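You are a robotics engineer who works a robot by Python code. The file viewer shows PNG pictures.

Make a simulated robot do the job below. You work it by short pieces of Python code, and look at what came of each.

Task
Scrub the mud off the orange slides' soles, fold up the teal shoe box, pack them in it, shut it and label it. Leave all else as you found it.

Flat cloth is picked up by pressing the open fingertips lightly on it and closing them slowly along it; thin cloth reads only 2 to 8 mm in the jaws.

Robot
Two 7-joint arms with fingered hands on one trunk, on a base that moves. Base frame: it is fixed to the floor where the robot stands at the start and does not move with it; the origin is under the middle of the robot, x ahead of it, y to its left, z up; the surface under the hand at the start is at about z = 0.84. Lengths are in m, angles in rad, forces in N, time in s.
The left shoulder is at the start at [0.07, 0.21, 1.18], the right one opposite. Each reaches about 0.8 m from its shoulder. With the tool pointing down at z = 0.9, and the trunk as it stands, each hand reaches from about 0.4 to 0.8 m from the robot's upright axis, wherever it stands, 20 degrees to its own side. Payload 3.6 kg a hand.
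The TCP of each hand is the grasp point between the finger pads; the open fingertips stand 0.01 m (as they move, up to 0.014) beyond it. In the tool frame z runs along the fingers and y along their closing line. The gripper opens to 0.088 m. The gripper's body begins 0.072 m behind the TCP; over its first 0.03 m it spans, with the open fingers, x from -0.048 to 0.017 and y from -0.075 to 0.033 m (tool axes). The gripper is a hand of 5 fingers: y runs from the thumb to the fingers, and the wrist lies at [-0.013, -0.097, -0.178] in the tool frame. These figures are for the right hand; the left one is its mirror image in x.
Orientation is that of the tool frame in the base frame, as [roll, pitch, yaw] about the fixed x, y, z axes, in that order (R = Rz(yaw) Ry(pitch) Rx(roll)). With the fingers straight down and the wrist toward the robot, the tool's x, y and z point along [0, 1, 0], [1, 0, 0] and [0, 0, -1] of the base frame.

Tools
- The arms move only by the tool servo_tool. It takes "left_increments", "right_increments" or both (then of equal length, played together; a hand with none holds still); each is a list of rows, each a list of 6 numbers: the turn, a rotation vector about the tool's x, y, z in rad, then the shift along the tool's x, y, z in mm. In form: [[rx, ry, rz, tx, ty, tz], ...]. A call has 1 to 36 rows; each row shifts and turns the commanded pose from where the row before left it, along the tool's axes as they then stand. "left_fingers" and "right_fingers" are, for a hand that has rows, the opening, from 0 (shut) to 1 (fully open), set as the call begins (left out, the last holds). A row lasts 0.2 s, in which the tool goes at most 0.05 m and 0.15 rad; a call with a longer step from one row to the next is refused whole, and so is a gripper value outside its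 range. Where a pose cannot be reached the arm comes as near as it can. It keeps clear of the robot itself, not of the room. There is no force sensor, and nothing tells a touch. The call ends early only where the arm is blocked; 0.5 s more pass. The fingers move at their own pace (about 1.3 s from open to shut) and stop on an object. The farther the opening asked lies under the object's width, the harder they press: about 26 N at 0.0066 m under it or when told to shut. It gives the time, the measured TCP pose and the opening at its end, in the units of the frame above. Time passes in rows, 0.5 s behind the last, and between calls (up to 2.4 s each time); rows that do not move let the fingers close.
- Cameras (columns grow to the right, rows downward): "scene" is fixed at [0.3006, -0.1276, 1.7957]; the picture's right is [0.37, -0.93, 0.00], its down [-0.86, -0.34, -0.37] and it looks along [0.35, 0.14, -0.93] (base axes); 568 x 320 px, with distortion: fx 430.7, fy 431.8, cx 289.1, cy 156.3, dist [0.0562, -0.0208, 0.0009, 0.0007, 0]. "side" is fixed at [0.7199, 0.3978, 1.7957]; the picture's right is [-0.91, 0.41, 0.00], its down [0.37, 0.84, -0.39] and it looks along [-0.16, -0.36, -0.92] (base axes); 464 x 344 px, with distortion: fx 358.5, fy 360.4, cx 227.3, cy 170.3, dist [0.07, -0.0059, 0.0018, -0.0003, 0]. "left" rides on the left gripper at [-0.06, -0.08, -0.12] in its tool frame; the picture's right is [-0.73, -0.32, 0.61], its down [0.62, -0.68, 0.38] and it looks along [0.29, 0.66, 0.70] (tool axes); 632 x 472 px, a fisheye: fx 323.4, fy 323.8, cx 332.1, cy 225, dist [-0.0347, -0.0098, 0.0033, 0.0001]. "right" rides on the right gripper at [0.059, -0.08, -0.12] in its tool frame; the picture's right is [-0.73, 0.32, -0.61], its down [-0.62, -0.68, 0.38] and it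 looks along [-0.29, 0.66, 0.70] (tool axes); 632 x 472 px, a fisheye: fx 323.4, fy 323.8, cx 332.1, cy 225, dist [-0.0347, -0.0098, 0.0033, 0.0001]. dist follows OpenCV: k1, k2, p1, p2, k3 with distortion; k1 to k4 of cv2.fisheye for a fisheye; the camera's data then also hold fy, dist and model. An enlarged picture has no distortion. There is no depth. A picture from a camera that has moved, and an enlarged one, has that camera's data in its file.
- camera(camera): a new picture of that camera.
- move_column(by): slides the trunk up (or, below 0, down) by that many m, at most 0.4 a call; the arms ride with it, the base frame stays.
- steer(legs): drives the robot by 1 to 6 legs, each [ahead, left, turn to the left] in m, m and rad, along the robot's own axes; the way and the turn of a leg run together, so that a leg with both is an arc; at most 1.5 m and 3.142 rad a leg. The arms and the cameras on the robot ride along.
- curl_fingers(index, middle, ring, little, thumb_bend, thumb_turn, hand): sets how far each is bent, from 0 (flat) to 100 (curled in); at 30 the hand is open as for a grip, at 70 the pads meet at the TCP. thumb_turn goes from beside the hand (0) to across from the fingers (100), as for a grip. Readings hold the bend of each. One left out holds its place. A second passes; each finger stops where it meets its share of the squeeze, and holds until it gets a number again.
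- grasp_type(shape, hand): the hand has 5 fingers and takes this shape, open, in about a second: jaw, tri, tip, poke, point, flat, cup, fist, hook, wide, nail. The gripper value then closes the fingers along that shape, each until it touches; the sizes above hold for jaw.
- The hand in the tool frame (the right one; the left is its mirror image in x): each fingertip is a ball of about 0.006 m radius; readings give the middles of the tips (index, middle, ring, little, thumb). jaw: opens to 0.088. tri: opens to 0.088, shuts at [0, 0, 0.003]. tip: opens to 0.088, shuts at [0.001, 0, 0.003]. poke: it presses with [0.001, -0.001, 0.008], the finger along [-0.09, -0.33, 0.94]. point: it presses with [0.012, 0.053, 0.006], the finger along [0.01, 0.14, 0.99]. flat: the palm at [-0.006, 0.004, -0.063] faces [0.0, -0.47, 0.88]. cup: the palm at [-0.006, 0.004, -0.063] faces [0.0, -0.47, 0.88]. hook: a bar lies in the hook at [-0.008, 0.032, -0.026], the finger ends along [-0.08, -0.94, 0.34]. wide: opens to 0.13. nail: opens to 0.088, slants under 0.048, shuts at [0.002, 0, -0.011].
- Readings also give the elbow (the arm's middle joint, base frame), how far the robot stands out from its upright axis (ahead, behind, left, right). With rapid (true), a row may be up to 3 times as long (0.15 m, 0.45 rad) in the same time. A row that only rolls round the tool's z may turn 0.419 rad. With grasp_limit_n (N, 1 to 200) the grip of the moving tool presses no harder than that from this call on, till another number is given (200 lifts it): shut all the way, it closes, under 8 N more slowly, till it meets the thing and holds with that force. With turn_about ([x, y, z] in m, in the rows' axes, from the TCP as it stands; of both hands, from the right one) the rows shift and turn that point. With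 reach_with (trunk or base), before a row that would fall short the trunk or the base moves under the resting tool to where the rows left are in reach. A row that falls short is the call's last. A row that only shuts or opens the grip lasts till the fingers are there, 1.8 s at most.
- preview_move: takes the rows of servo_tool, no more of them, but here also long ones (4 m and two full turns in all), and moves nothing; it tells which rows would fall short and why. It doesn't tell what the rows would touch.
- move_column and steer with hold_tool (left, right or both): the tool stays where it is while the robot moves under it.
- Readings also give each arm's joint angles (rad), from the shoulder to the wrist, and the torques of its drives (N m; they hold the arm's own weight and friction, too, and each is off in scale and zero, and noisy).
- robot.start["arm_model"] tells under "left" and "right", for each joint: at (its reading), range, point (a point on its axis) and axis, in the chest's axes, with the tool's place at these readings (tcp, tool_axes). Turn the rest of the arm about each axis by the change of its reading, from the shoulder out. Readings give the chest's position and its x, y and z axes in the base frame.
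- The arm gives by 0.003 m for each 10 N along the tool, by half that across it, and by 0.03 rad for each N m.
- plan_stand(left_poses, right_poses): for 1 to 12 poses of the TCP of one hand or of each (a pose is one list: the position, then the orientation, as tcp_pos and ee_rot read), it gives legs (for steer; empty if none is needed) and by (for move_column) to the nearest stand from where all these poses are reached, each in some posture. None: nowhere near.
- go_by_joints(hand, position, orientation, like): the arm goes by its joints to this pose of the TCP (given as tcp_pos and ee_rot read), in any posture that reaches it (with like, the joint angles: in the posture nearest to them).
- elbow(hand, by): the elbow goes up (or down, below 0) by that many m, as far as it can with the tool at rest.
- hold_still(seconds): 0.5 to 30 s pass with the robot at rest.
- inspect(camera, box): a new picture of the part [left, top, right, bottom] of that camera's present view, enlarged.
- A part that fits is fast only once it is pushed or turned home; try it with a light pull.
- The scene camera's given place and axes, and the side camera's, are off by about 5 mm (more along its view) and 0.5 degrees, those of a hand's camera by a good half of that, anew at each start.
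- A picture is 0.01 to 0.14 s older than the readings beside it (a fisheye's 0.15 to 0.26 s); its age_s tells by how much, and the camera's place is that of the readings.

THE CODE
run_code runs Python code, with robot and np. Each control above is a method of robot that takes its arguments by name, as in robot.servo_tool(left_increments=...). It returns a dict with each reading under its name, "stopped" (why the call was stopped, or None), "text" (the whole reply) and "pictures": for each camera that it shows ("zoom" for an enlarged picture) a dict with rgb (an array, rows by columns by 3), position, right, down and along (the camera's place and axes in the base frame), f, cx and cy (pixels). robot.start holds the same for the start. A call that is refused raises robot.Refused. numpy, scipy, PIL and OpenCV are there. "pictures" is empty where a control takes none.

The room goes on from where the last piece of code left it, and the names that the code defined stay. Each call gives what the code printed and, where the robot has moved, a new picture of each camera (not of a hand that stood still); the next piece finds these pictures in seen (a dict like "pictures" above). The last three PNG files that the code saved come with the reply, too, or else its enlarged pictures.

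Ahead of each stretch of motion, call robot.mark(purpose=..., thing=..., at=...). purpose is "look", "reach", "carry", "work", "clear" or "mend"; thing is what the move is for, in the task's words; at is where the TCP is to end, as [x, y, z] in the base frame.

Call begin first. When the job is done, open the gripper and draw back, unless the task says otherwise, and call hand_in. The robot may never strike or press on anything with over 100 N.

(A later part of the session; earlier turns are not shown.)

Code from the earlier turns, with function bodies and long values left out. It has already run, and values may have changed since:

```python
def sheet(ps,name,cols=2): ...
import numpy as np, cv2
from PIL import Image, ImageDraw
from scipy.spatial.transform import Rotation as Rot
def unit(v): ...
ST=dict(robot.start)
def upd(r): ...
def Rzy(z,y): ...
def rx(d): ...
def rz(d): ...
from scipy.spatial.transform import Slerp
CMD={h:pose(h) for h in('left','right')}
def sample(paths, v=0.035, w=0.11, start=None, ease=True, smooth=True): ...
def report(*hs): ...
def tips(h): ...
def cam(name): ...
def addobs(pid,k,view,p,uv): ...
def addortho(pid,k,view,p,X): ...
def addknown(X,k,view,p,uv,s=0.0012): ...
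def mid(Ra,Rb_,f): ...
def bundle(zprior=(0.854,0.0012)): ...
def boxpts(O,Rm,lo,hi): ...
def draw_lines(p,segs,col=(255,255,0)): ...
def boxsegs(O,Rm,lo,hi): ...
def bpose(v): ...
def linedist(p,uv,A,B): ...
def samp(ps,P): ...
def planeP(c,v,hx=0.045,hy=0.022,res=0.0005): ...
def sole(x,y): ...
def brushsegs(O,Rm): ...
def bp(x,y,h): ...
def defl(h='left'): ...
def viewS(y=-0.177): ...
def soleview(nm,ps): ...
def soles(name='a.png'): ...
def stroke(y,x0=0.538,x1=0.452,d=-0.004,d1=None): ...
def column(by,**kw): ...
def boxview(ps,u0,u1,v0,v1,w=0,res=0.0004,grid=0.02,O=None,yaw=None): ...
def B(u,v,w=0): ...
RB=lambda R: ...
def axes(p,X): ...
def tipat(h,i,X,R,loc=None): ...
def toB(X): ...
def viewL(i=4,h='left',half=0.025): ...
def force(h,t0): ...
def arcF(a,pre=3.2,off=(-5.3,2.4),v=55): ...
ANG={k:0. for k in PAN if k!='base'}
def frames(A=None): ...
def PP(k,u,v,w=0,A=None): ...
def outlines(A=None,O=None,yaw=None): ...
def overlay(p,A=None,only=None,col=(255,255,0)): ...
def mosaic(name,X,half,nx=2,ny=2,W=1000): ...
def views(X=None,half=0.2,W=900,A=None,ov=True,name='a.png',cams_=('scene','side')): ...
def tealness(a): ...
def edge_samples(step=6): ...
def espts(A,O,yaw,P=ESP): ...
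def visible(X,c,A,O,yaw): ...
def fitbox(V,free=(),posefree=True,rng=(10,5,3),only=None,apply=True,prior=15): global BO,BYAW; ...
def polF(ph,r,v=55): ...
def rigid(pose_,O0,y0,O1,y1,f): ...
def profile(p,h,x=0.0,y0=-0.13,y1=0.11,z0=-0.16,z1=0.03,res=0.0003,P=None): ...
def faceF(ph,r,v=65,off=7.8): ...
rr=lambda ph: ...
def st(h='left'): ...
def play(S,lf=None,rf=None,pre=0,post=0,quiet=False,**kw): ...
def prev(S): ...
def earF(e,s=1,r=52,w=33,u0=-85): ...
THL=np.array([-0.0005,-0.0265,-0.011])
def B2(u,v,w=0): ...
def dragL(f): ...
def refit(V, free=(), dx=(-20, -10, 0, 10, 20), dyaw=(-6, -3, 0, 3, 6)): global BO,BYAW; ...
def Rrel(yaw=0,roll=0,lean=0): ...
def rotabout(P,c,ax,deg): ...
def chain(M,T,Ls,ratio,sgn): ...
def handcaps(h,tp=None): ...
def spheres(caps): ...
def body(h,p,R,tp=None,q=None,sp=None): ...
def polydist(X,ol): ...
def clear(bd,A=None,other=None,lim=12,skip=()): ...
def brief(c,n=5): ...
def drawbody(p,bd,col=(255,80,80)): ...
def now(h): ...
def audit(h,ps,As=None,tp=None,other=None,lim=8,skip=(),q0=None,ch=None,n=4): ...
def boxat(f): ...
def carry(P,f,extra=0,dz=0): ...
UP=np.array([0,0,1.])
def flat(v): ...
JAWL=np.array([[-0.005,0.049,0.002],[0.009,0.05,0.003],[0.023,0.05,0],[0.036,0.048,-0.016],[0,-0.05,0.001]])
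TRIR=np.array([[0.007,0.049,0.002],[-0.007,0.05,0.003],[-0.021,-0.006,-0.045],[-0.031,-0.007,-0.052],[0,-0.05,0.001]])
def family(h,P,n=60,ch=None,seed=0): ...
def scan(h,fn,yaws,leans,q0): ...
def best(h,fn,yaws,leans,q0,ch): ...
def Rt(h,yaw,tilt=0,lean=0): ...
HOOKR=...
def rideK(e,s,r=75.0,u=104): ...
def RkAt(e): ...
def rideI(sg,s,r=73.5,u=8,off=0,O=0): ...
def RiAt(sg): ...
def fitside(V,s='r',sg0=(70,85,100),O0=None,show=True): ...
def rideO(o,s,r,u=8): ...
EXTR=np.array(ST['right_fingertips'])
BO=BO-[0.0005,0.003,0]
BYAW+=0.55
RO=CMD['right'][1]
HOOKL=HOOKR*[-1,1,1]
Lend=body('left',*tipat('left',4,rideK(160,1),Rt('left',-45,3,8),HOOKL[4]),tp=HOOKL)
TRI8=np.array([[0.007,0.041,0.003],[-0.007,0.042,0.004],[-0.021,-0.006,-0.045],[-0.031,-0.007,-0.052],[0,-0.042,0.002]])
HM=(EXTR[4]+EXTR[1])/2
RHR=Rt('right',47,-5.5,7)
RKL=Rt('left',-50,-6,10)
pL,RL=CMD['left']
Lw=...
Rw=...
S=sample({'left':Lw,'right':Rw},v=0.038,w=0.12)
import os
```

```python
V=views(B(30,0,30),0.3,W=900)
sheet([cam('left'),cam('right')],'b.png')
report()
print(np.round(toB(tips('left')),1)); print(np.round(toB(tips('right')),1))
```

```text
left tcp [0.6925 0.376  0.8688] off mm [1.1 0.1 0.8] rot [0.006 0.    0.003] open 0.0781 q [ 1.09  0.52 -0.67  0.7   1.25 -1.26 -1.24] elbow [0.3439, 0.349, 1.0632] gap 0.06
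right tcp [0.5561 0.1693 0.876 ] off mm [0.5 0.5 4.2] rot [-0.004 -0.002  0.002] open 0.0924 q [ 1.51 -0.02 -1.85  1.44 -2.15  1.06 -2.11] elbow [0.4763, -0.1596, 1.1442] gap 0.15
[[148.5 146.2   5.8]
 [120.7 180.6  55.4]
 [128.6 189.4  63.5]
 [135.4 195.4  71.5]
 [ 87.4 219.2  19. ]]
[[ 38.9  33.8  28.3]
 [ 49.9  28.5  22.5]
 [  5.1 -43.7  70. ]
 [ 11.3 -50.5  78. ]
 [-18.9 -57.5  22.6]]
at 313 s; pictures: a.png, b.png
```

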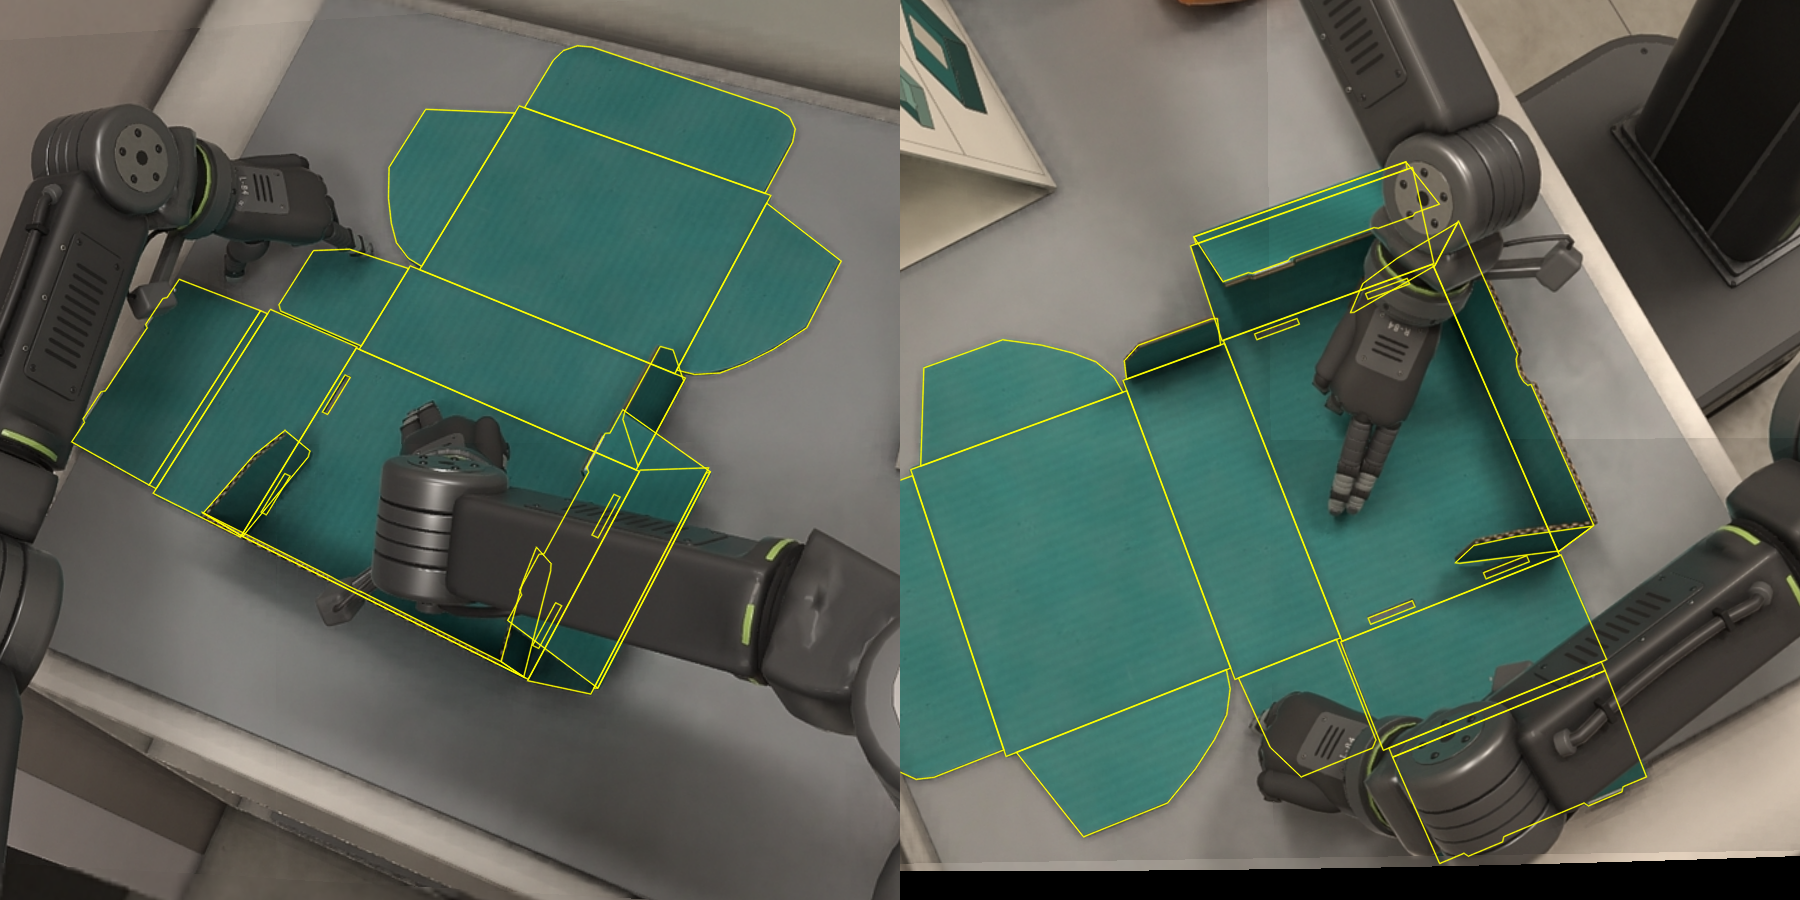

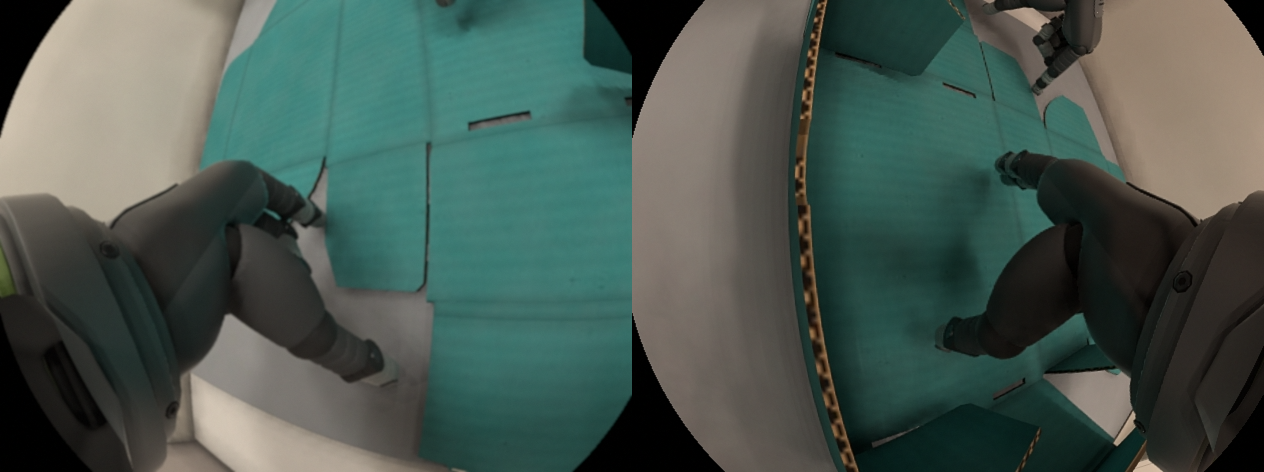

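```python
print(brief(clear(now('right'),None,now('left'),lim=25),10))
print(brief(clear(now('left'),None,now('right'),lim=25),10))
print(ST['right_joint angles'],ST['right_joint torques'] if 'right_joint torques' in ST else [k for k in ST])
print(CMD['right'][0],CMD['left'][0])
r=upd(robot.hold_still(seconds=0.5)); report()
print(r['text'])
```

```text
thumb3/base:16.1 middle3/base:16.5 thumb3/mat:18.1 middle3/mat:18.5 index3/base:22.3 index3/mat:24.3
index3/kel:-0.2 index3/mat:1.8 index2/kel:14.5 thumb3/mat:14.5 thumb3/Il:15.5 index2/mat:16.5 index3/dfl:19
[1.511, -0.021, -1.847, 1.435, -2.154, 1.056, -2.114] [15.27, -0.86, 5.42, -0.2, -0.38, -0.5, -0.05]
[0.5556 0.1688 0.8718] [0.6914 0.3759 0.868 ]
left tcp [0.6909 0.3758 0.869 ] off mm [-0.5 -0.1  1. ] rot [0.005 0.002 0.004] open 0.0799 q [ 1.09  0.52 -0.67  0.7   1.25 -1.25 -1.24] elbow [0.3439, 0.349, 1.0632] gap 0.05
right tcp [0.5572 0.1696 0.8751] off mm [1.6 0.8 3.3] rot [-0.004 -0.002  0.003] open 0.0924 q [ 1.51 -0.02 -1.85  1.43 -2.15  1.06 -2.12] elbow [0.4757, -0.1628, 1.1442] gap 0.15
clock: 316.0
left_tcp_pos: [0.6909, 0.3758, 0.869]
left_ee_rot: [-3.03, -0.175, 0.628]
left_opening: 0.0799
left_shape: nail
left_bend: [31.0, 93.0, 95.0, 96.0, 35.0, 98.0]
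left_fingertips: [[-0.0006, 0.0476, 0.0018], [0.0075, -0.0034, -0.0406], [0.0205, -0.0059, -0.0462], [0.0308, -0.007, -0.0524], [-0.0004, -0.0501, 0.0004]]
left_joint angles: [1.091, 0.524, -0.668, 0.702, 1.253, -1.255, -1.243]
left_joint torques: [14.63, 1.79, 2.65, 3.42, 0.25, 0.28, -0.08]
left_elbow: [0.3439, 0.349, 1.0632]
right_tcp_pos: [0.5572, 0.1696, 0.8751]
right_ee_rot: [-3.043, 0.126, 2.351]
right_opening: 0.0924
right_shape: fingers
right_bend: [4.0, 7.0, 95.0, 96.0, 60.0, 100.0]
right_fingertips: [[0.011, 0.0775, -0.0162], [0.0001, 0.0817, -0.0093], [-0.0211, -0.006, -0.0462], [-0.0312, -0.0075, -0.0528], [-0.0067, -0.0277, 0.0021]]
right_joint angles: [1.511, -0.023, -1.847, 1.433, -2.154, 1.056, -2.115]
right_joint torques: [15.69, -0.21, 5.89, -0.32, -0.37, -0.38, 0.0]
right_elbow: [0.4757, -0.1628, 1.1442]
trunk travel left (down, up): [-0.704, 0.236]
robot x, y, heading: [0.0753, -0.0436, 0.153]
stands out: [0.719, 0.267, 0.437, 0.267]
chest position: [0.0816, -0.0426, 1.1696]
chest axes: [[0.9882, 0.1532, -0.0036], [-0.1532, 0.9882, -0.0014], [0.0033, 0.0019, 1.0]]
at 316 s; pictures: scene, side
```

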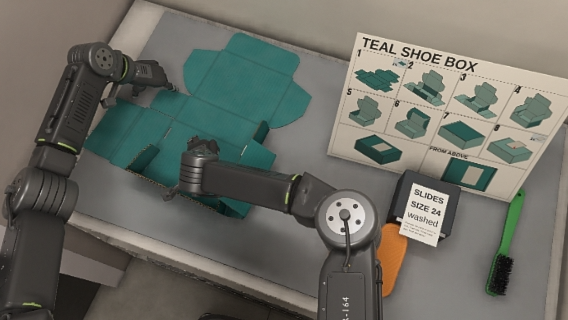

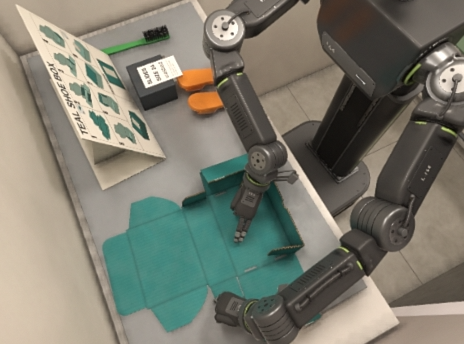

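```python
robot.mark(purpose='reach',thing='shoe box: left back ear',at=list(map(float,B(104,196,10))))
pL=tipat('left',4,B(104,199,13),RKL,THL)
pR=(CMD['right'][0]+[0,0,-0.0185],CMD['right'][1])
print(toB(pL[0]),toB(CMD['left'][0]))
pLm=(CMD['left'][0]+[0,0,0.005],RKL); pRm=(CMD['right'][0]+[0,0,-0.009],CMD['right'][1])
S=sample({'left':[pLm,pL],'right':[pRm,pR]},v=0.004)
if prev(S):
    play(S,lf=0.42)
    r=upd(robot.curl_fingers(index=93,hand='left'))
    print(ST['left_bend'],ST['left_fingertips'])
    print(np.round(toB(tips('left')),1)); print(np.round(toB(tips('right')),1)); print(ST['right_joint torques'],ST['right_bend'])
```

```text
[121.2711 180.9724  -0.7572] [118.6833 181.1866  13.2346]
9 rows; every row is in reach
left tcp [0.6939 0.3754 0.854 ] off mm [-0.1 -0.2 -0. ] rot [0.005 0.002 0.004] open 0.0386 q [ 1.1   0.5  -0.67  0.64  1.25 -1.23 -1.28] elbow [0.351, 0.3421, 1.06] gap 0.05
right tcp [0.5589 0.1701 0.8597] off mm [3.3 1.3 6.4] rot [-0.014  0.002  0.006] open 0.094 q [ 1.46 -0.03 -1.82  1.4  -2.18  1.07 -2.15] elbow [0.4701, -0.1612, 1.1247] gap 0.14
[93.0, 93.0, 95.0, 96.0, 40.0, 100.0] [[-0.0038, -0.0126, -0.0383], [0.0075, -0.0034, -0.0406], [0.0205, -0.0059, -0.0462], [0.0308, -0.007, -0.0524], [-0.0009, -0.026, -0.0118]]
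[[108.  180.   37.8]
 [122.4 179.6  41. ]
 [130.4 188.4  49.1]
 [137.2 194.4  57.1]
 [103.4 197.2  13.8]]
[[ 37.9  34.   11.4]
 [ 45.8  29.4   4.5]
 [  5.1 -44.2  53.8]
 [ 11.4 -50.9  61.7]
 [-26.1 -57.4   5.8]]
[10.06, -0.76, 2.34, -0.01, -0.03, -1.07, 0.09] [4.0, 6.0, 95.0, 96.0, 60.0, 99.0]
at 321 s; pictures: scene, right, left, side
```

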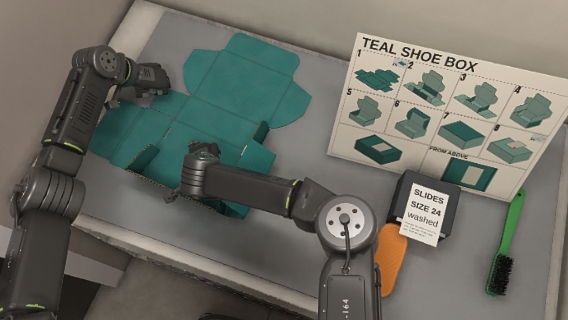

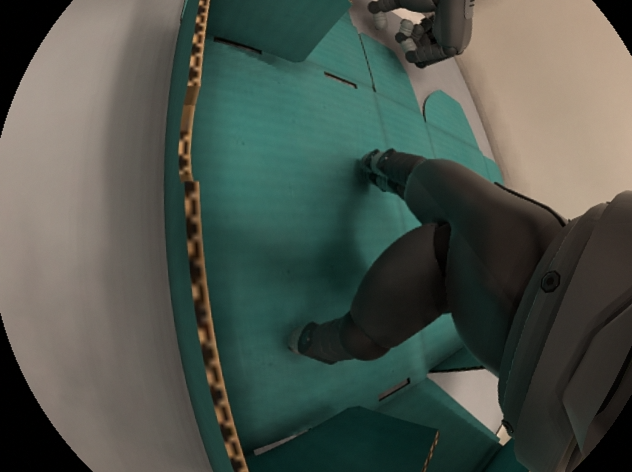

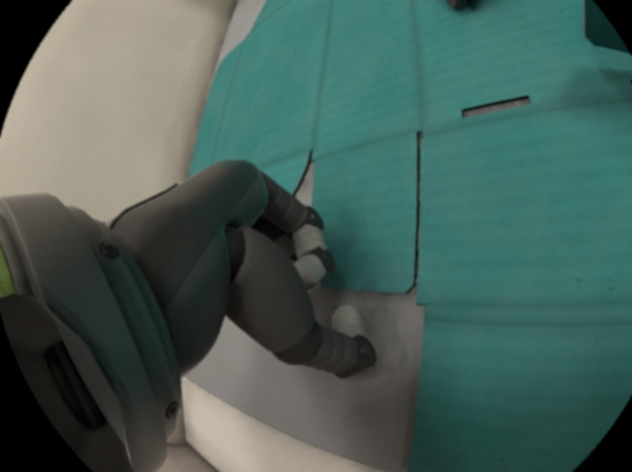

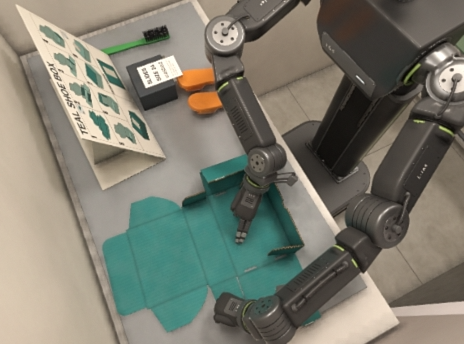

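```python
THL=np.array(ST['left_fingertips'][4])
es=[8,18,30,43,56,75,95,115,135,150,159.5]
rr=[74.8,74.4,74.2,74.2,74.2,74.5,74,73,72,71.3,71]
def RK(e): return Rt('left',-50,-6+10*min(max((e-50)/110,0),1),10)
P1=[tipat('left',4,B(104,194,1.4),RKL,THL),tipat('left',4,B(104,185.8,1.4),RKL,THL)]
P2=[tipat('left',4,rideK(e,1,r),RK(e),THL) for e,r in zip(es,rr)]
As=[{},{}]+[{'kel':e+3} for e in es]
q=audit('left',P1+P2,As,other=now('right'),lim=15,skip=(('thumb3','kel'),('thumb3','mat')))
```

```text
0 [121. 177. -13.] e0.000 m0.25 [ 1.4 -1.2 -1.4] thumb2/mat:2 index1/kel:4.7 index2/kel:5.5 index3/kel:6
1 [121. 169. -13.] e0.000 m0.27 [ 1.4 -1.1 -1.3] thumb2/mat:2 index1/kel:4.7 index2/kel:5.5 index3/kel:6
2 [121. 167.  -5.] e0.000 m0.29 [ 1.5 -1.1 -1.3] index2/kel:2.9 thumb2/kel:3.3 index3/kel:3.4 middle2/kel:4.4
3 [121. 164.   7.] e0.000 m0.30 [ 1.6 -1.1 -1.2] thumb2/kel:3.4 index2/kel:6.2 index3/kel:6.7 middle2/kel:7.3
4 [121. 157.  21.] e0.000 m0.30 [ 1.6 -1.1 -1.2] thumb2/kel:3.7 index2/kel:9.4 index3/kel:9.9 middle2/kel:10.2
5 [121. 147.  35.] e0.000 m0.32 [ 1.6 -1.1 -1.1] thumb2/kel:4.3 ring2/kel:10.8 ring3/kel:11.3 index2/kel:11.9
6 [121. 135.  46.] e0.000 m0.33 [ 1.7 -1.1 -1. ] thumb2/kel:4.8 ring2/kel:11.1 ring3/kel:11.6 middle2/kel:13.2
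7 [122. 112.  57.] e0.000 m0.36 [ 1.7 -1.  -0.9] thumb2/kel:5.6 ring2/kel:12.4 ring3/kel:12.9 middle2/kel:13.5
8 [122.  86.  60.] e0.000 m0.41 [ 1.7 -1.  -0.9] thumb2/kel:5.9 ring2/kel:13.4 index2/kel:13.8 ring3/kel:13.9
9 [122.  61.  53.] e0.000 m0.46 [ 1.6 -1.  -0.8] thumb2/kel:5.6 index2/kel:13.6 middle2/kel:13.9 ring2/kel:14
10 [122.  41.  39.] e0.000 m0.51 [ 1.6 -0.9 -0.8] thumb2/kel:3.6 index2/kel:13.4 index3/kel:13.9 middle2/kel:14
11 [123.  30.  24.] e0.000 m0.55 [ 1.6 -0.9 -0.8] thumb2/kel:1.1 index2/kel:13.5 index3/kel:14 middle2/kel:14.4
12 [123.  25.  14.] e0.000 m0.57 [ 1.6 -0.8 -0.8] thumb2/kel:-0.8 index2/kel:13.9 index3/kel:14.4 middle2/kel:15
at 321 s; pictures: none, as the robot has not moved
```

```python
robot.mark(purpose='work',thing='shoe box: left back ear',at=list(map(float,P2[4][0])))
S=sample({'left':P1+P2[:5]},v=[0.008,0.004,0.006,0.008,0.012,0.014,0.014])
if prev(S):
    play(S)
    print(np.round(toB(tips('left')),1),ST['left_bend'])
    V=views(B(80,90,30),0.16,W=800,A={'kel':58})
```

```text
12 rows; every row is in reach
left tcp [0.6907 0.3306 0.9043] off mm [-0.8  1.4  3.5] rot [ 0.011  0.001 -0.002] open 0.0169 q [ 1.08  0.55 -0.72  0.94  1.25 -1.29 -1.03] elbow [0.3386, 0.3559, 1.0589] gap 0.10
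[[106.8 135.7  87.6]
 [121.2 135.2  90.9]
 [129.1 144.1  99. ]
 [135.9 150.1 107. ]
 [105.9 157.5  64.3]] [93.0, 93.0, 95.0, 96.0, 38.0, 100.0]
at 324 s; pictures: scene, left, side, a.png
```

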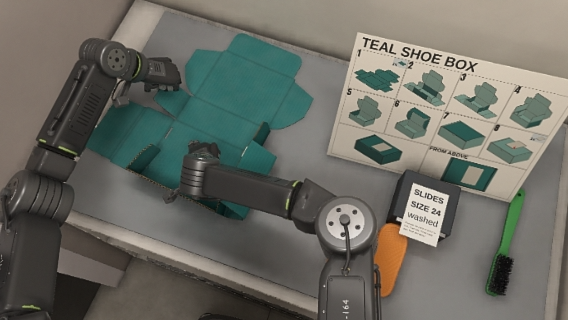

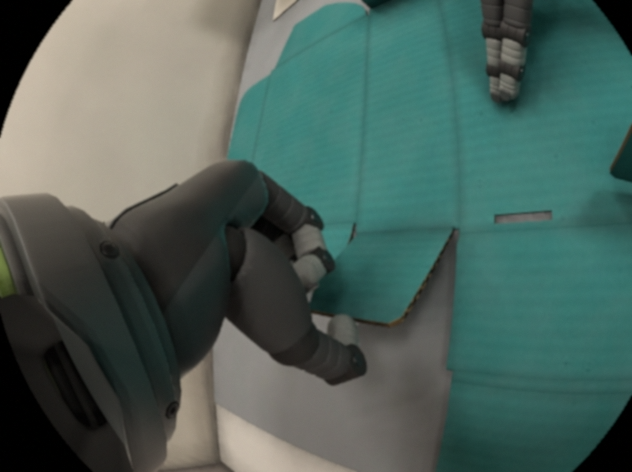

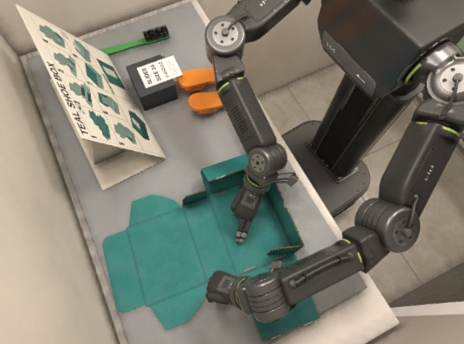

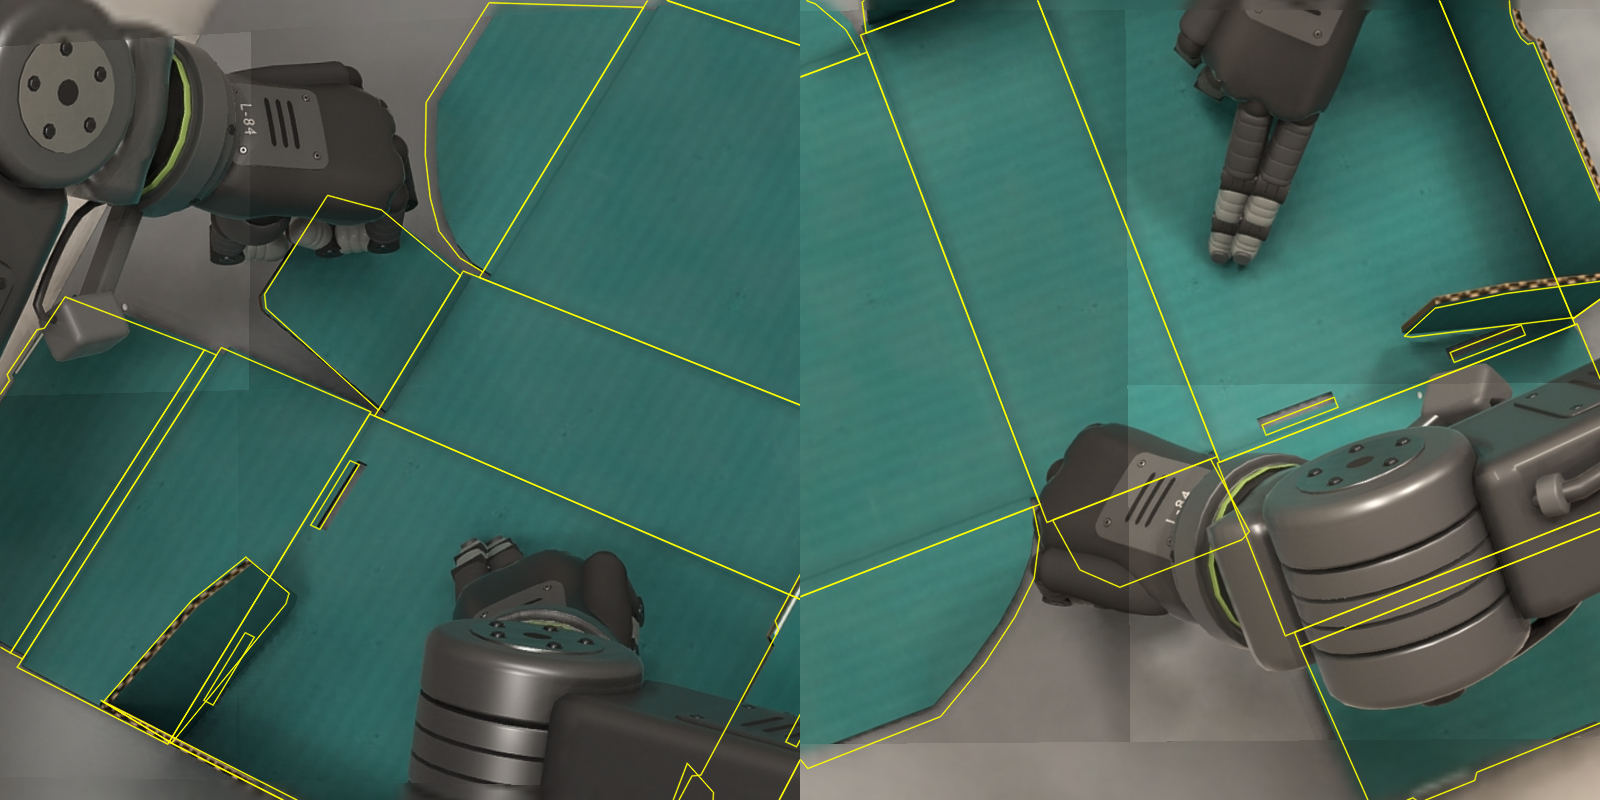

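```python
V=views(B(60,0,30),0.3,W=1000,ov=False); ANG['kel']=55
fitbox(V,free=['kel'],rng=(6,4,2.5)); print(BO,BYAW)
print(np.round(toB(tips('left')[4]),1)); t=toB(tips('left')[4]); print(np.hypot(t[1]-110.4,t[2]+1.3),np.degrees(np.arctan2(t[2]+1.3,t[1]-110.4)))
sheet([overlay(p) for p in V],'a.png')
```

```text
fit shift [-0.93 -1.98 -0.77] {'kel': (49.9, '24/25')} inl 538/616
[0.5621 0.1995 0.8548] -3.9005216928727853
[104.6 160.9  64.3]
82.7849035111862 52.37664344325493
at 324 s; pictures: a.png
```

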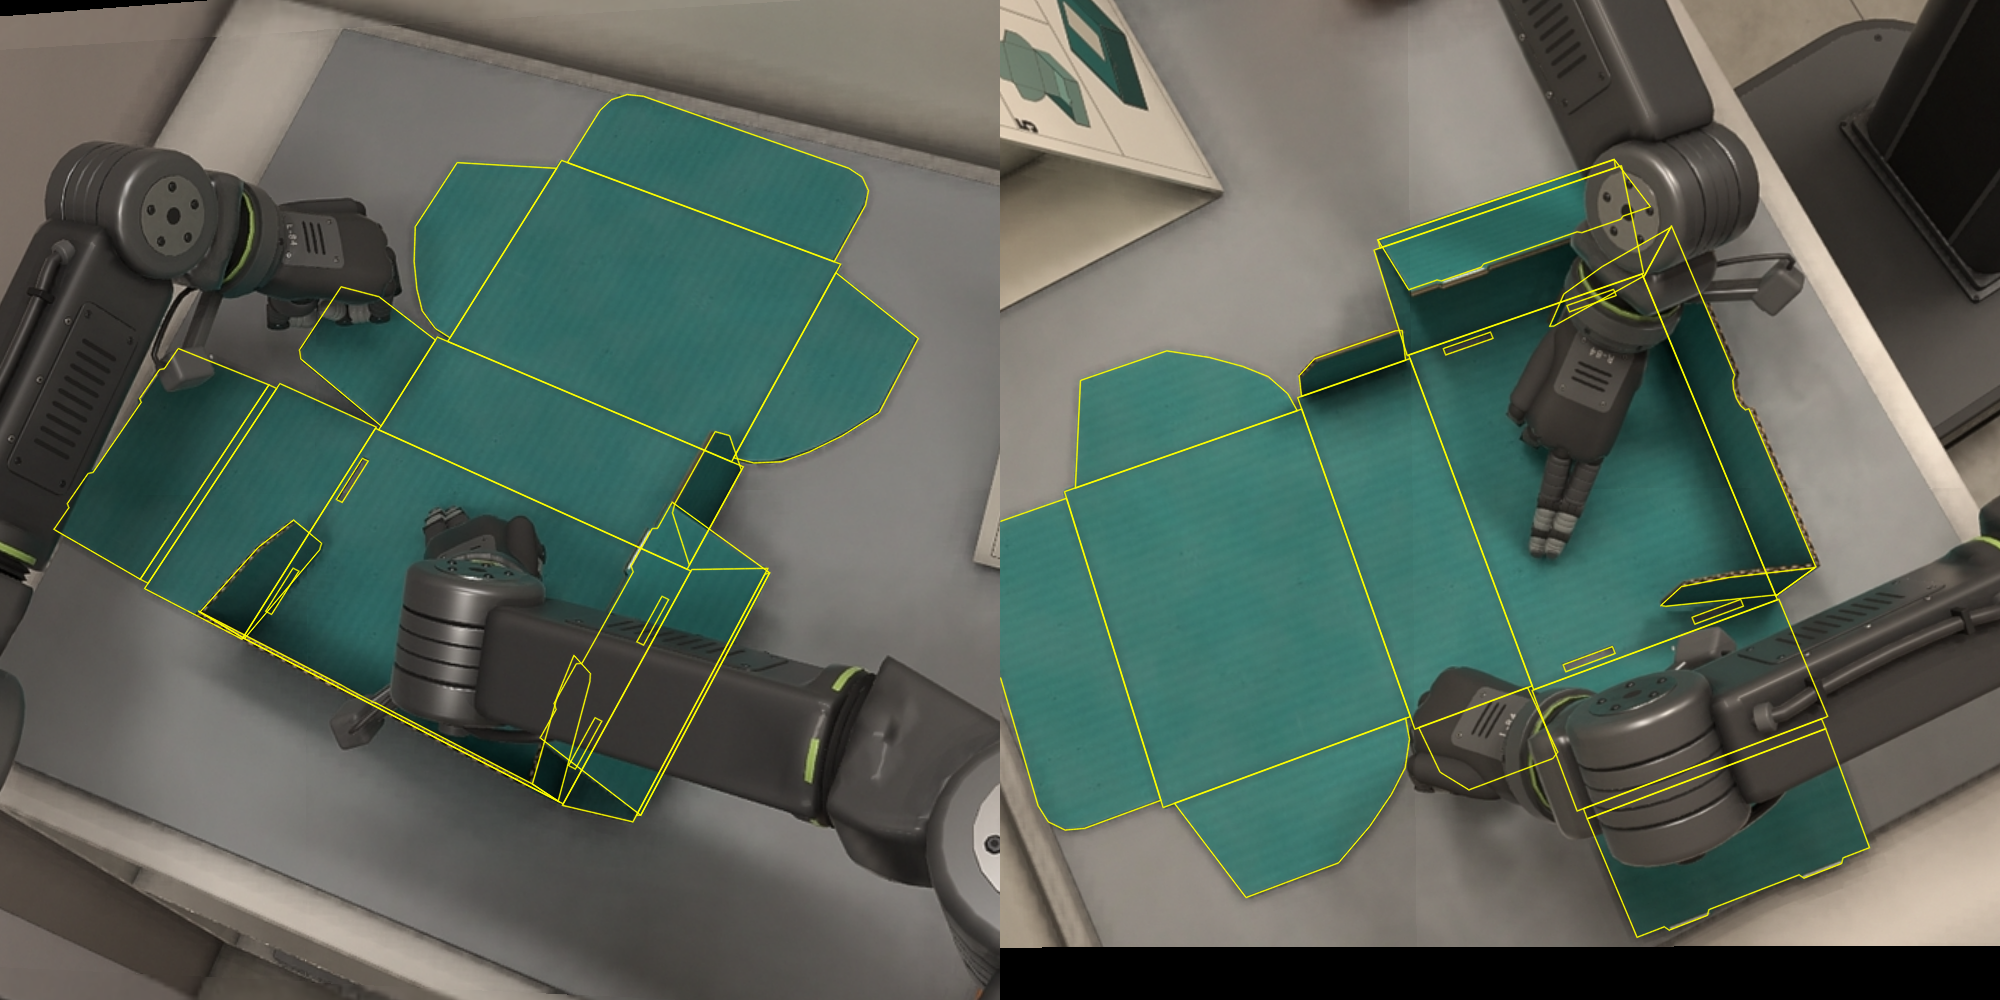

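```python
es2=[62,78,95,115,135,150,159.5]; rr2=[75.5,74.8,74.2,73,72,71.3,71]
P2=[tipat('left',4,rideK(e,1,r),RK(e),THL) for e,r in zip(es2,rr2)]
robot.mark(purpose='work',thing='shoe box: left back ear',at=list(map(float,P2[-1][0])))
S=sample({'left':P2},v=0.014)
if prev(S):
    play(S,post=2)
    t=toB(tips('left')[4]); print(np.round(t,1),np.hypot(t[1]-110.4,t[2]+1.3),np.degrees(np.arctan2(t[2]+1.3,t[1]-110.4)),ST['left_bend'])
    V=views(B(80,60,30),0.2,W=800,A={'kel':160})
```

```text
11 rows; every row is in reach
left tcp [0.6854 0.2158 0.8681] off mm [-0.7 -0.4 -0.3] rot [0.001 0.002 0.004] open 0.015 q [ 0.93  0.55 -0.82  1.24  1.27 -1.05 -0.78] elbow [0.3225, 0.3481, 1.016] gap 0.10
[103.4  42.8  23.2] 71.90803587386888 160.11486490265284 [93.0, 93.0, 95.0, 96.0, 40.0, 100.0]
at 327 s; pictures: scene, left, side, a.png
```

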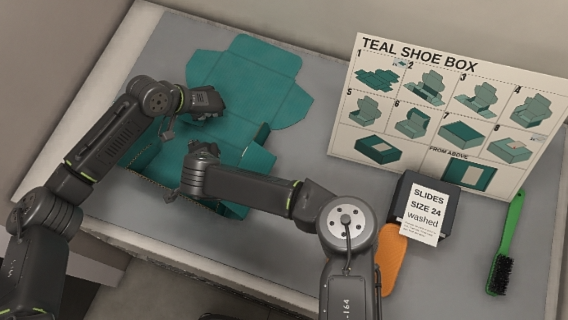

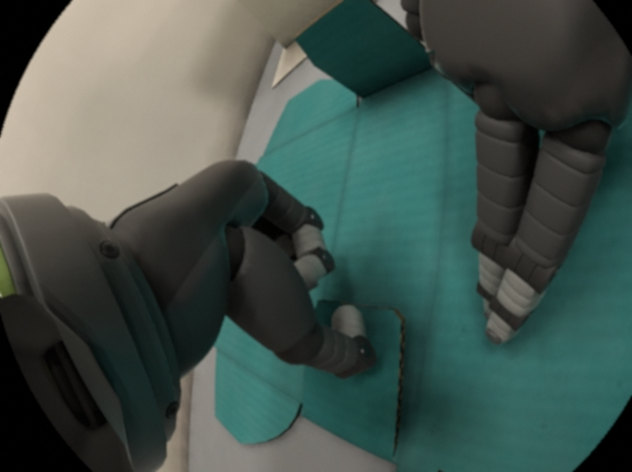

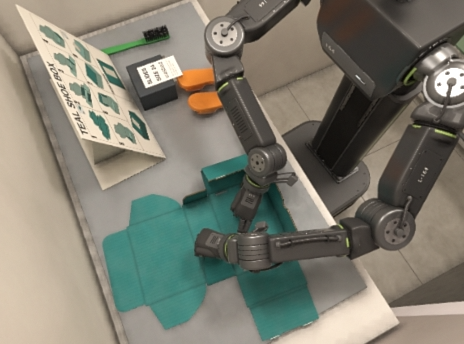

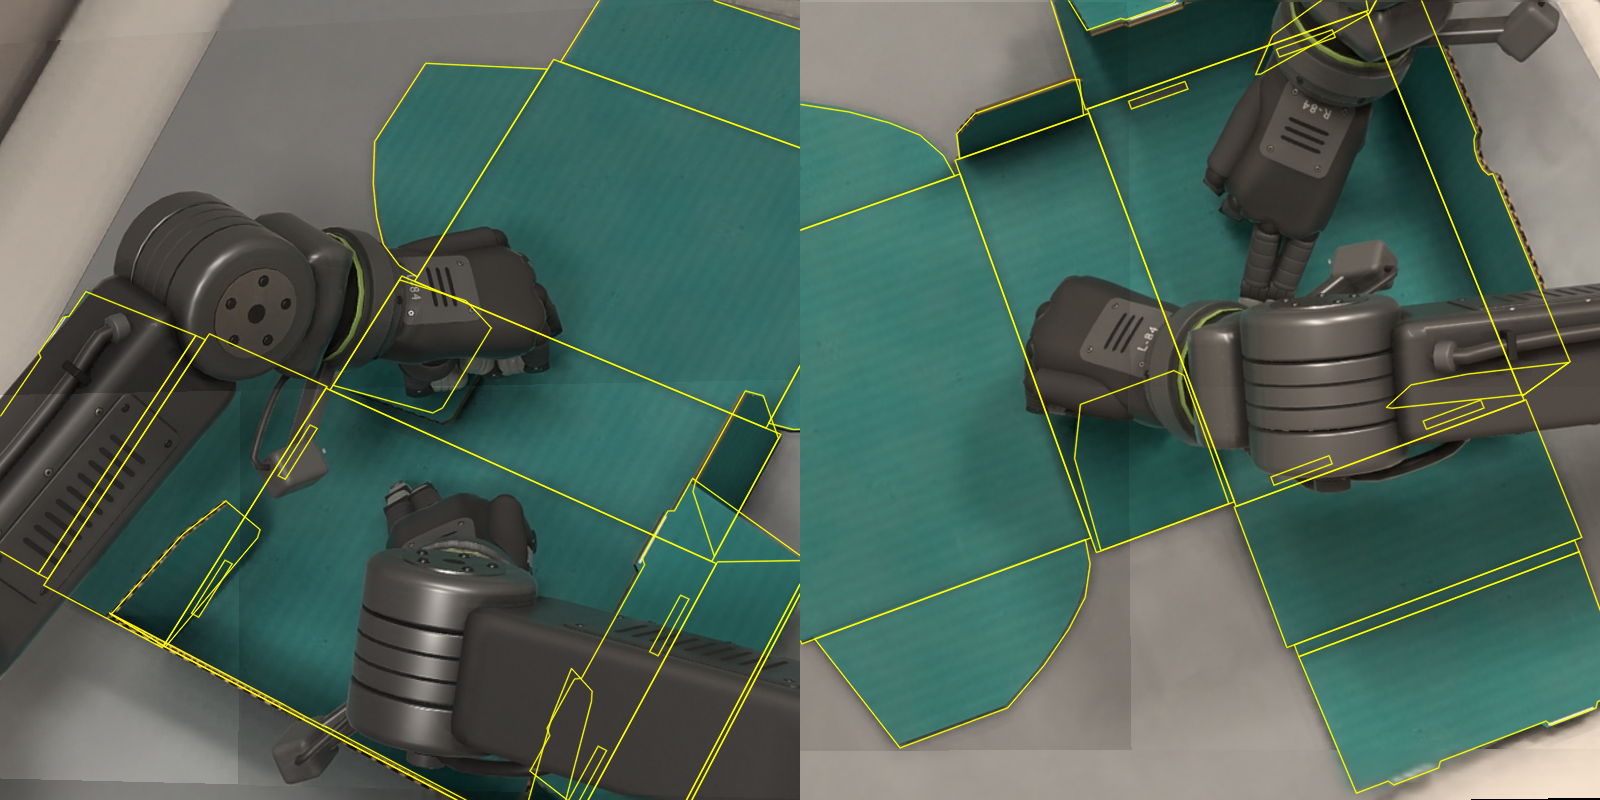

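```python
TRIL=TRIR*[-1,1,1]
def shutset(T,gap):
    T=T.copy(); T[0,1]=T[1,1]=gap/2+0.006; T[4,1]=-gap/2-0.006; T[[0,1,4],2]=0.003; return T
PA,PB=42.,56.
def earpose(K,e,lean,dyaw=0,dtilt=0,a=None,b=None):
    a=PA if a is None else a; b=PB if b is None else b
    A={'K':K,'kel':e}; X=PP('kel',80+a,110.4+b,-1.3,A); n=unit(PP('kel',80+a,110.4+b,8.7,A)-X)
    z=RB(np.eye(3))@np.array([np.sin(np.radians(lean)),0,-np.cos(np.radians(lean))]); z=unit(z-n*(z@n))
    R=rz(dyaw)@Rzy(z,n)@rx(-dtilt)
    return tipat('left',0,X,R,[0,0,0.003])
TS=shutset(TRIL,0.003)
for l0,l1,dy in((20,35,10),(25,38,12),(30,40,10)):
    print('lean',l0,l1,dy)
    Ks=[0,15,30,45,60,75,86]; E=[96,98,103,109,114,118,120]
    ps=[earpose(K,e,l0+(l1-l0)*K/86,dy*(1-K/86)) for K,e in zip(Ks,E)]
    q=audit('left',ps,[{'K':K,'kel':e} for K,e in zip(Ks,E)],tp=TS,other=now('right'),lim=25,skip=(('thumb3','kel'),('index3','kel'),('middle3','kel')))
    print(np.round(q,2))
for K in (30,60,75,86,90): print(K,brief(clear(now('right'),{'K':K,'kel':110},lim=25,skip=('base','mat')),6))
```

```text
lean 20 35 10
0 [120. 105.  58.] e0.000 m0.21 [ 1.8 -1.2 -1.6] thumb2/kel:6.6 middle2/kel:11 ring2/kel:12.1 ring3/kel:12.6
1 [104. 103.  67.] e0.000 m0.30 [ 1.8 -1.1 -1.5] thumb2/kel:6.7 ring2/kel:9.4 ring3/kel:9.9 middle2/kel:11.3
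2 [87. 98. 71.] e0.000 m0.39 [ 1.7 -1.  -1.3] thumb2/kel:6.9 ring2/kel:7.8 ring3/kel:8.3 middle2/kel:11.5
3 [70. 92. 70.] e0.000 m0.47 [ 1.5 -0.9 -1.1] thumb2/kel:7.1 ring2/kel:9.1 ring3/kel:9.6 middle2/kel:11.7
4 [54. 87. 64.] e0.000 m0.54 [ 1.4 -0.9 -0.9] thumb2/kel:7.3 ring2/kel:10.1 ring3/kel:10.6 middle2/kel:11.8
5 [41. 84. 56.] e0.000 m0.63 [ 1.3 -0.8 -0.8] thumb2/kel:7.5 ring2/kel:9.1 ring3/kel:9.6 index2/kel:11.7
6 [32. 82. 48.] e0.000 m0.70 [ 1.3 -0.7 -0.7] ring2/kel:7.1 thumb2/kel:7.6 ring3/kel:7.6 index2/kel:11.5
[ 1.11  1.09 -1.31  1.81  1.27 -0.68 -0.73]
lean 25 38 12
0 [120. 105.  58.] e0.000 m0.26 [ 1.6 -1.1 -1.5] thumb2/kel:6.1 middle2/kel:11 ring2/kel:12.7 ring3/kel:13.2
1 [104. 103.  67.] e0.000 m0.34 [ 1.6 -1.1 -1.5] thumb2/kel:6.3 ring2/kel:10.5 ring3/kel:11 middle2/kel:11.3
2 [87. 98. 71.] e0.000 m0.42 [ 1.5 -1.  -1.3] thumb2/kel:6.6 ring2/kel:8 ring3/kel:8.5 middle2/kel:11.6
3 [70. 92. 70.] e0.000 m0.49 [ 1.4 -0.9 -1.1] thumb2/kel:6.8 ring2/kel:8.4 ring3/kel:8.9 middle2/kel:11.8
4 [54. 87. 64.] e0.000 m0.55 [ 1.3 -0.9 -0.9] thumb2/kel:7.1 ring2/kel:10 ring3/kel:10.5 middle2/kel:11.8
5 [40. 84. 56.] e0.000 m0.63 [ 1.2 -0.8 -0.7] thumb2/kel:7.4 ring2/kel:9.5 ring3/kel:10 index2/kel:11.8
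6 [32. 82. 47.] e0.000 m0.67 [ 1.2 -0.7 -0.7] thumb2/kel:7.6 ring2/kel:7.9 ring3/kel:8.4 index1/OTHER:index1:11.3
[ 1.04  1.09 -1.24  1.84  1.18 -0.68 -0.71]
lean 30 40 10
0 [120. 105.  58.] e0.000 m0.30 [ 1.6 -1.1 -1.6] thumb2/kel:6.2 middle2/kel:11.4 thumb1/kel:12.7 ring2/kel:13
1 [104. 103.  67.] e0.000 m0.38 [ 1.6 -1.  -1.5] thumb2/kel:6.4 ring2/kel:11.5 middle2/kel:11.6 ring3/kel:12
2 [87. 98. 71.] e0.000 m0.45 [ 1.5 -1.  -1.4] thumb2/kel:6.7 ring2/kel:8.6 ring3/kel:9.1 middle2/kel:11.8
3 [70. 92. 69.] e0.000 m0.51 [ 1.3 -0.9 -1.1] thumb2/kel:6.9 ring2/kel:8 ring3/kel:8.5 middle2/kel:11.9
4 [54. 87. 64.] e0.000 m0.56 [ 1.2 -0.9 -0.9] thumb2/kel:7.2 ring2/kel:9.8 ring3/kel:10.3 middle2/kel:11.9
5 [40. 84. 56.] e0.000 m0.64 [ 1.1 -0.8 -0.7] thumb2/kel:7.4 ring2/kel:9.8 ring3/kel:10.3 index2/kel:11.7
6 [32. 82. 47.] e0.000 m0.65 [ 1.1 -0.7 -0.7] thumb2/kel:7.6 ring2/kel:8.3 ring3/kel:8.8 index1/OTHER:index1:10.4
[ 0.97  1.09 -1.17  1.86  1.12 -0.68 -0.7 ]
30 flange/Ir:18.7
60 flange/Ir:18.7
75 flange/Ir:18.7
86 flange/Ir:18.7
90 flange/Ir:18.7
at 327 s; pictures: none, as the robot has not moved
```

```python
G0=earpose(0,95,22,10)
HOV=(G0[0]-G0[1][:,2]*0.036,G0[1])
Rs=Slerp([0,1],Rot.from_matrix([CMD['left'][1],G0[1]]))
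es3=[145,125,105,90]
P3=[tipat('left',4,rideK(e,1,71,u=104+2*i),Rs(0.18*(i+1)).as_matrix(),THL) for i,e in enumerate(es3)]+[HOV]
q=audit('left',P3,[{'kel':max(e+6,95)} for e in es3]+[{'kel':95}],other=now('right'),lim=15,skip=())
print(toB(HOV[0]+HOV[1]@THL))
S=sample({'left':P3},v=0.02); prev(S)
```

```text
0 [121.  32.  29.] e0.000 m0.37 [ 1.4 -1.  -0.9] thumb3/kel:-2.9 thumb2/kel:5.2 index2/kel:14.4 index3/kel:14.9
1 [121.  48.  46.] e0.000 m0.36 [ 1.5 -1.1 -1. ] thumb3/kel:-2.8 thumb2/kel:8.8 index2/kel:12.5 index3/kel:13
2 [122.  70.  56.] e0.000 m0.34 [ 1.6 -1.1 -1.2] thumb3/kel:-2.7 thumb2/kel:11 index2/kel:11.4 index3/kel:11.9
3 [122.  87.  58.] e0.000 m0.32 [ 1.7 -1.1 -1.4] thumb3/kel:-2.5 thumb2/kel:11 index2/kel:11.4 index3/kel:11.6
4 [107. 101.  92.] e0.000 m0.26 [ 1.8 -1.2 -1.5] 
[ 97.8014 124.5962 104.4258]
8 rows; every row is in reach
at 327 s; pictures: scene, side
```

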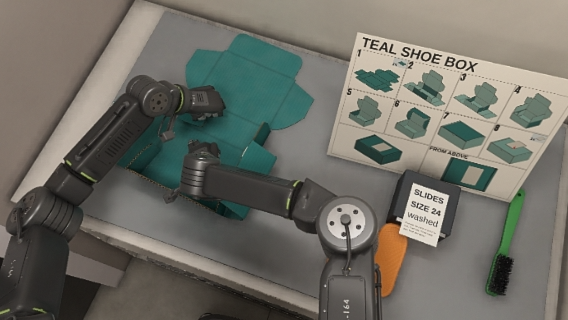

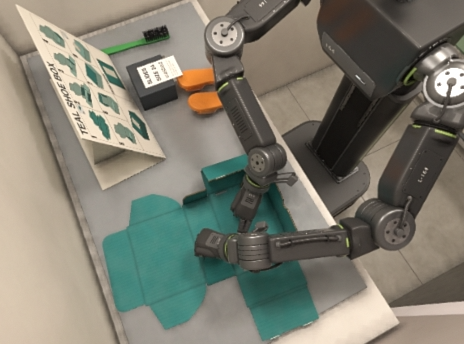

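```python
robot.mark(purpose='reach',thing='shoe box: left back ear (to raise the back wall)',at=list(map(float,G0[0])))
S=sample({'left':P3},v=0.016); play(S)
upd(robot.grasp_type(shape='tri',hand='left'))
print(ST['left_fingertips'],ST['left_bend'])
V=views(B(60,0,30),0.3,W=1000,ov=False); ANG['kel']=95
fitbox(V,free=['kel','ker','F','fel','fer'],rng=(8,4,2.5)); print(BO,BYAW)
sheet([overlay(p) for p in V],'a.png'); Image.fromarray(overlay(cam('left'))['rgb'] if isinstance(overlay(cam('left')),dict) else overlay(cam('left'))).save('b.png')
```

```text
left tcp [0.6767 0.2914 0.9462] off mm [ 0.7 -1.5 -0.2] rot [0.003 0.001 0.001] open 0.015 q [ 1.15  0.69 -0.92  1.15  1.59 -1.3  -1.48] elbow [0.3234, 0.3863, 1.0823] gap 0.09
[[-0.0071, 0.0449, 0.0039], [0.008, 0.0441, 0.0042], [0.0205, -0.0059, -0.0462], [0.0308, -0.007, -0.0524], [-0.0011, -0.0489, 0.0022]] [33.0, 35.0, 95.0, 96.0, 31.0, 98.0]
fit shift [-0.18 -0.09 -0.27] {'kel': (86.3, '19/25'), 'ker': (96.2, '35/44'), 'F': (82.0, '30/30'), 'fel': (102.4, '30/55'), 'fer': (102.1, '13/15')} inl 537/616
[0.5619 0.1994 0.8548] -4.175083048711423
at 330 s; pictures: scene, left, side, a.png, b.png
```

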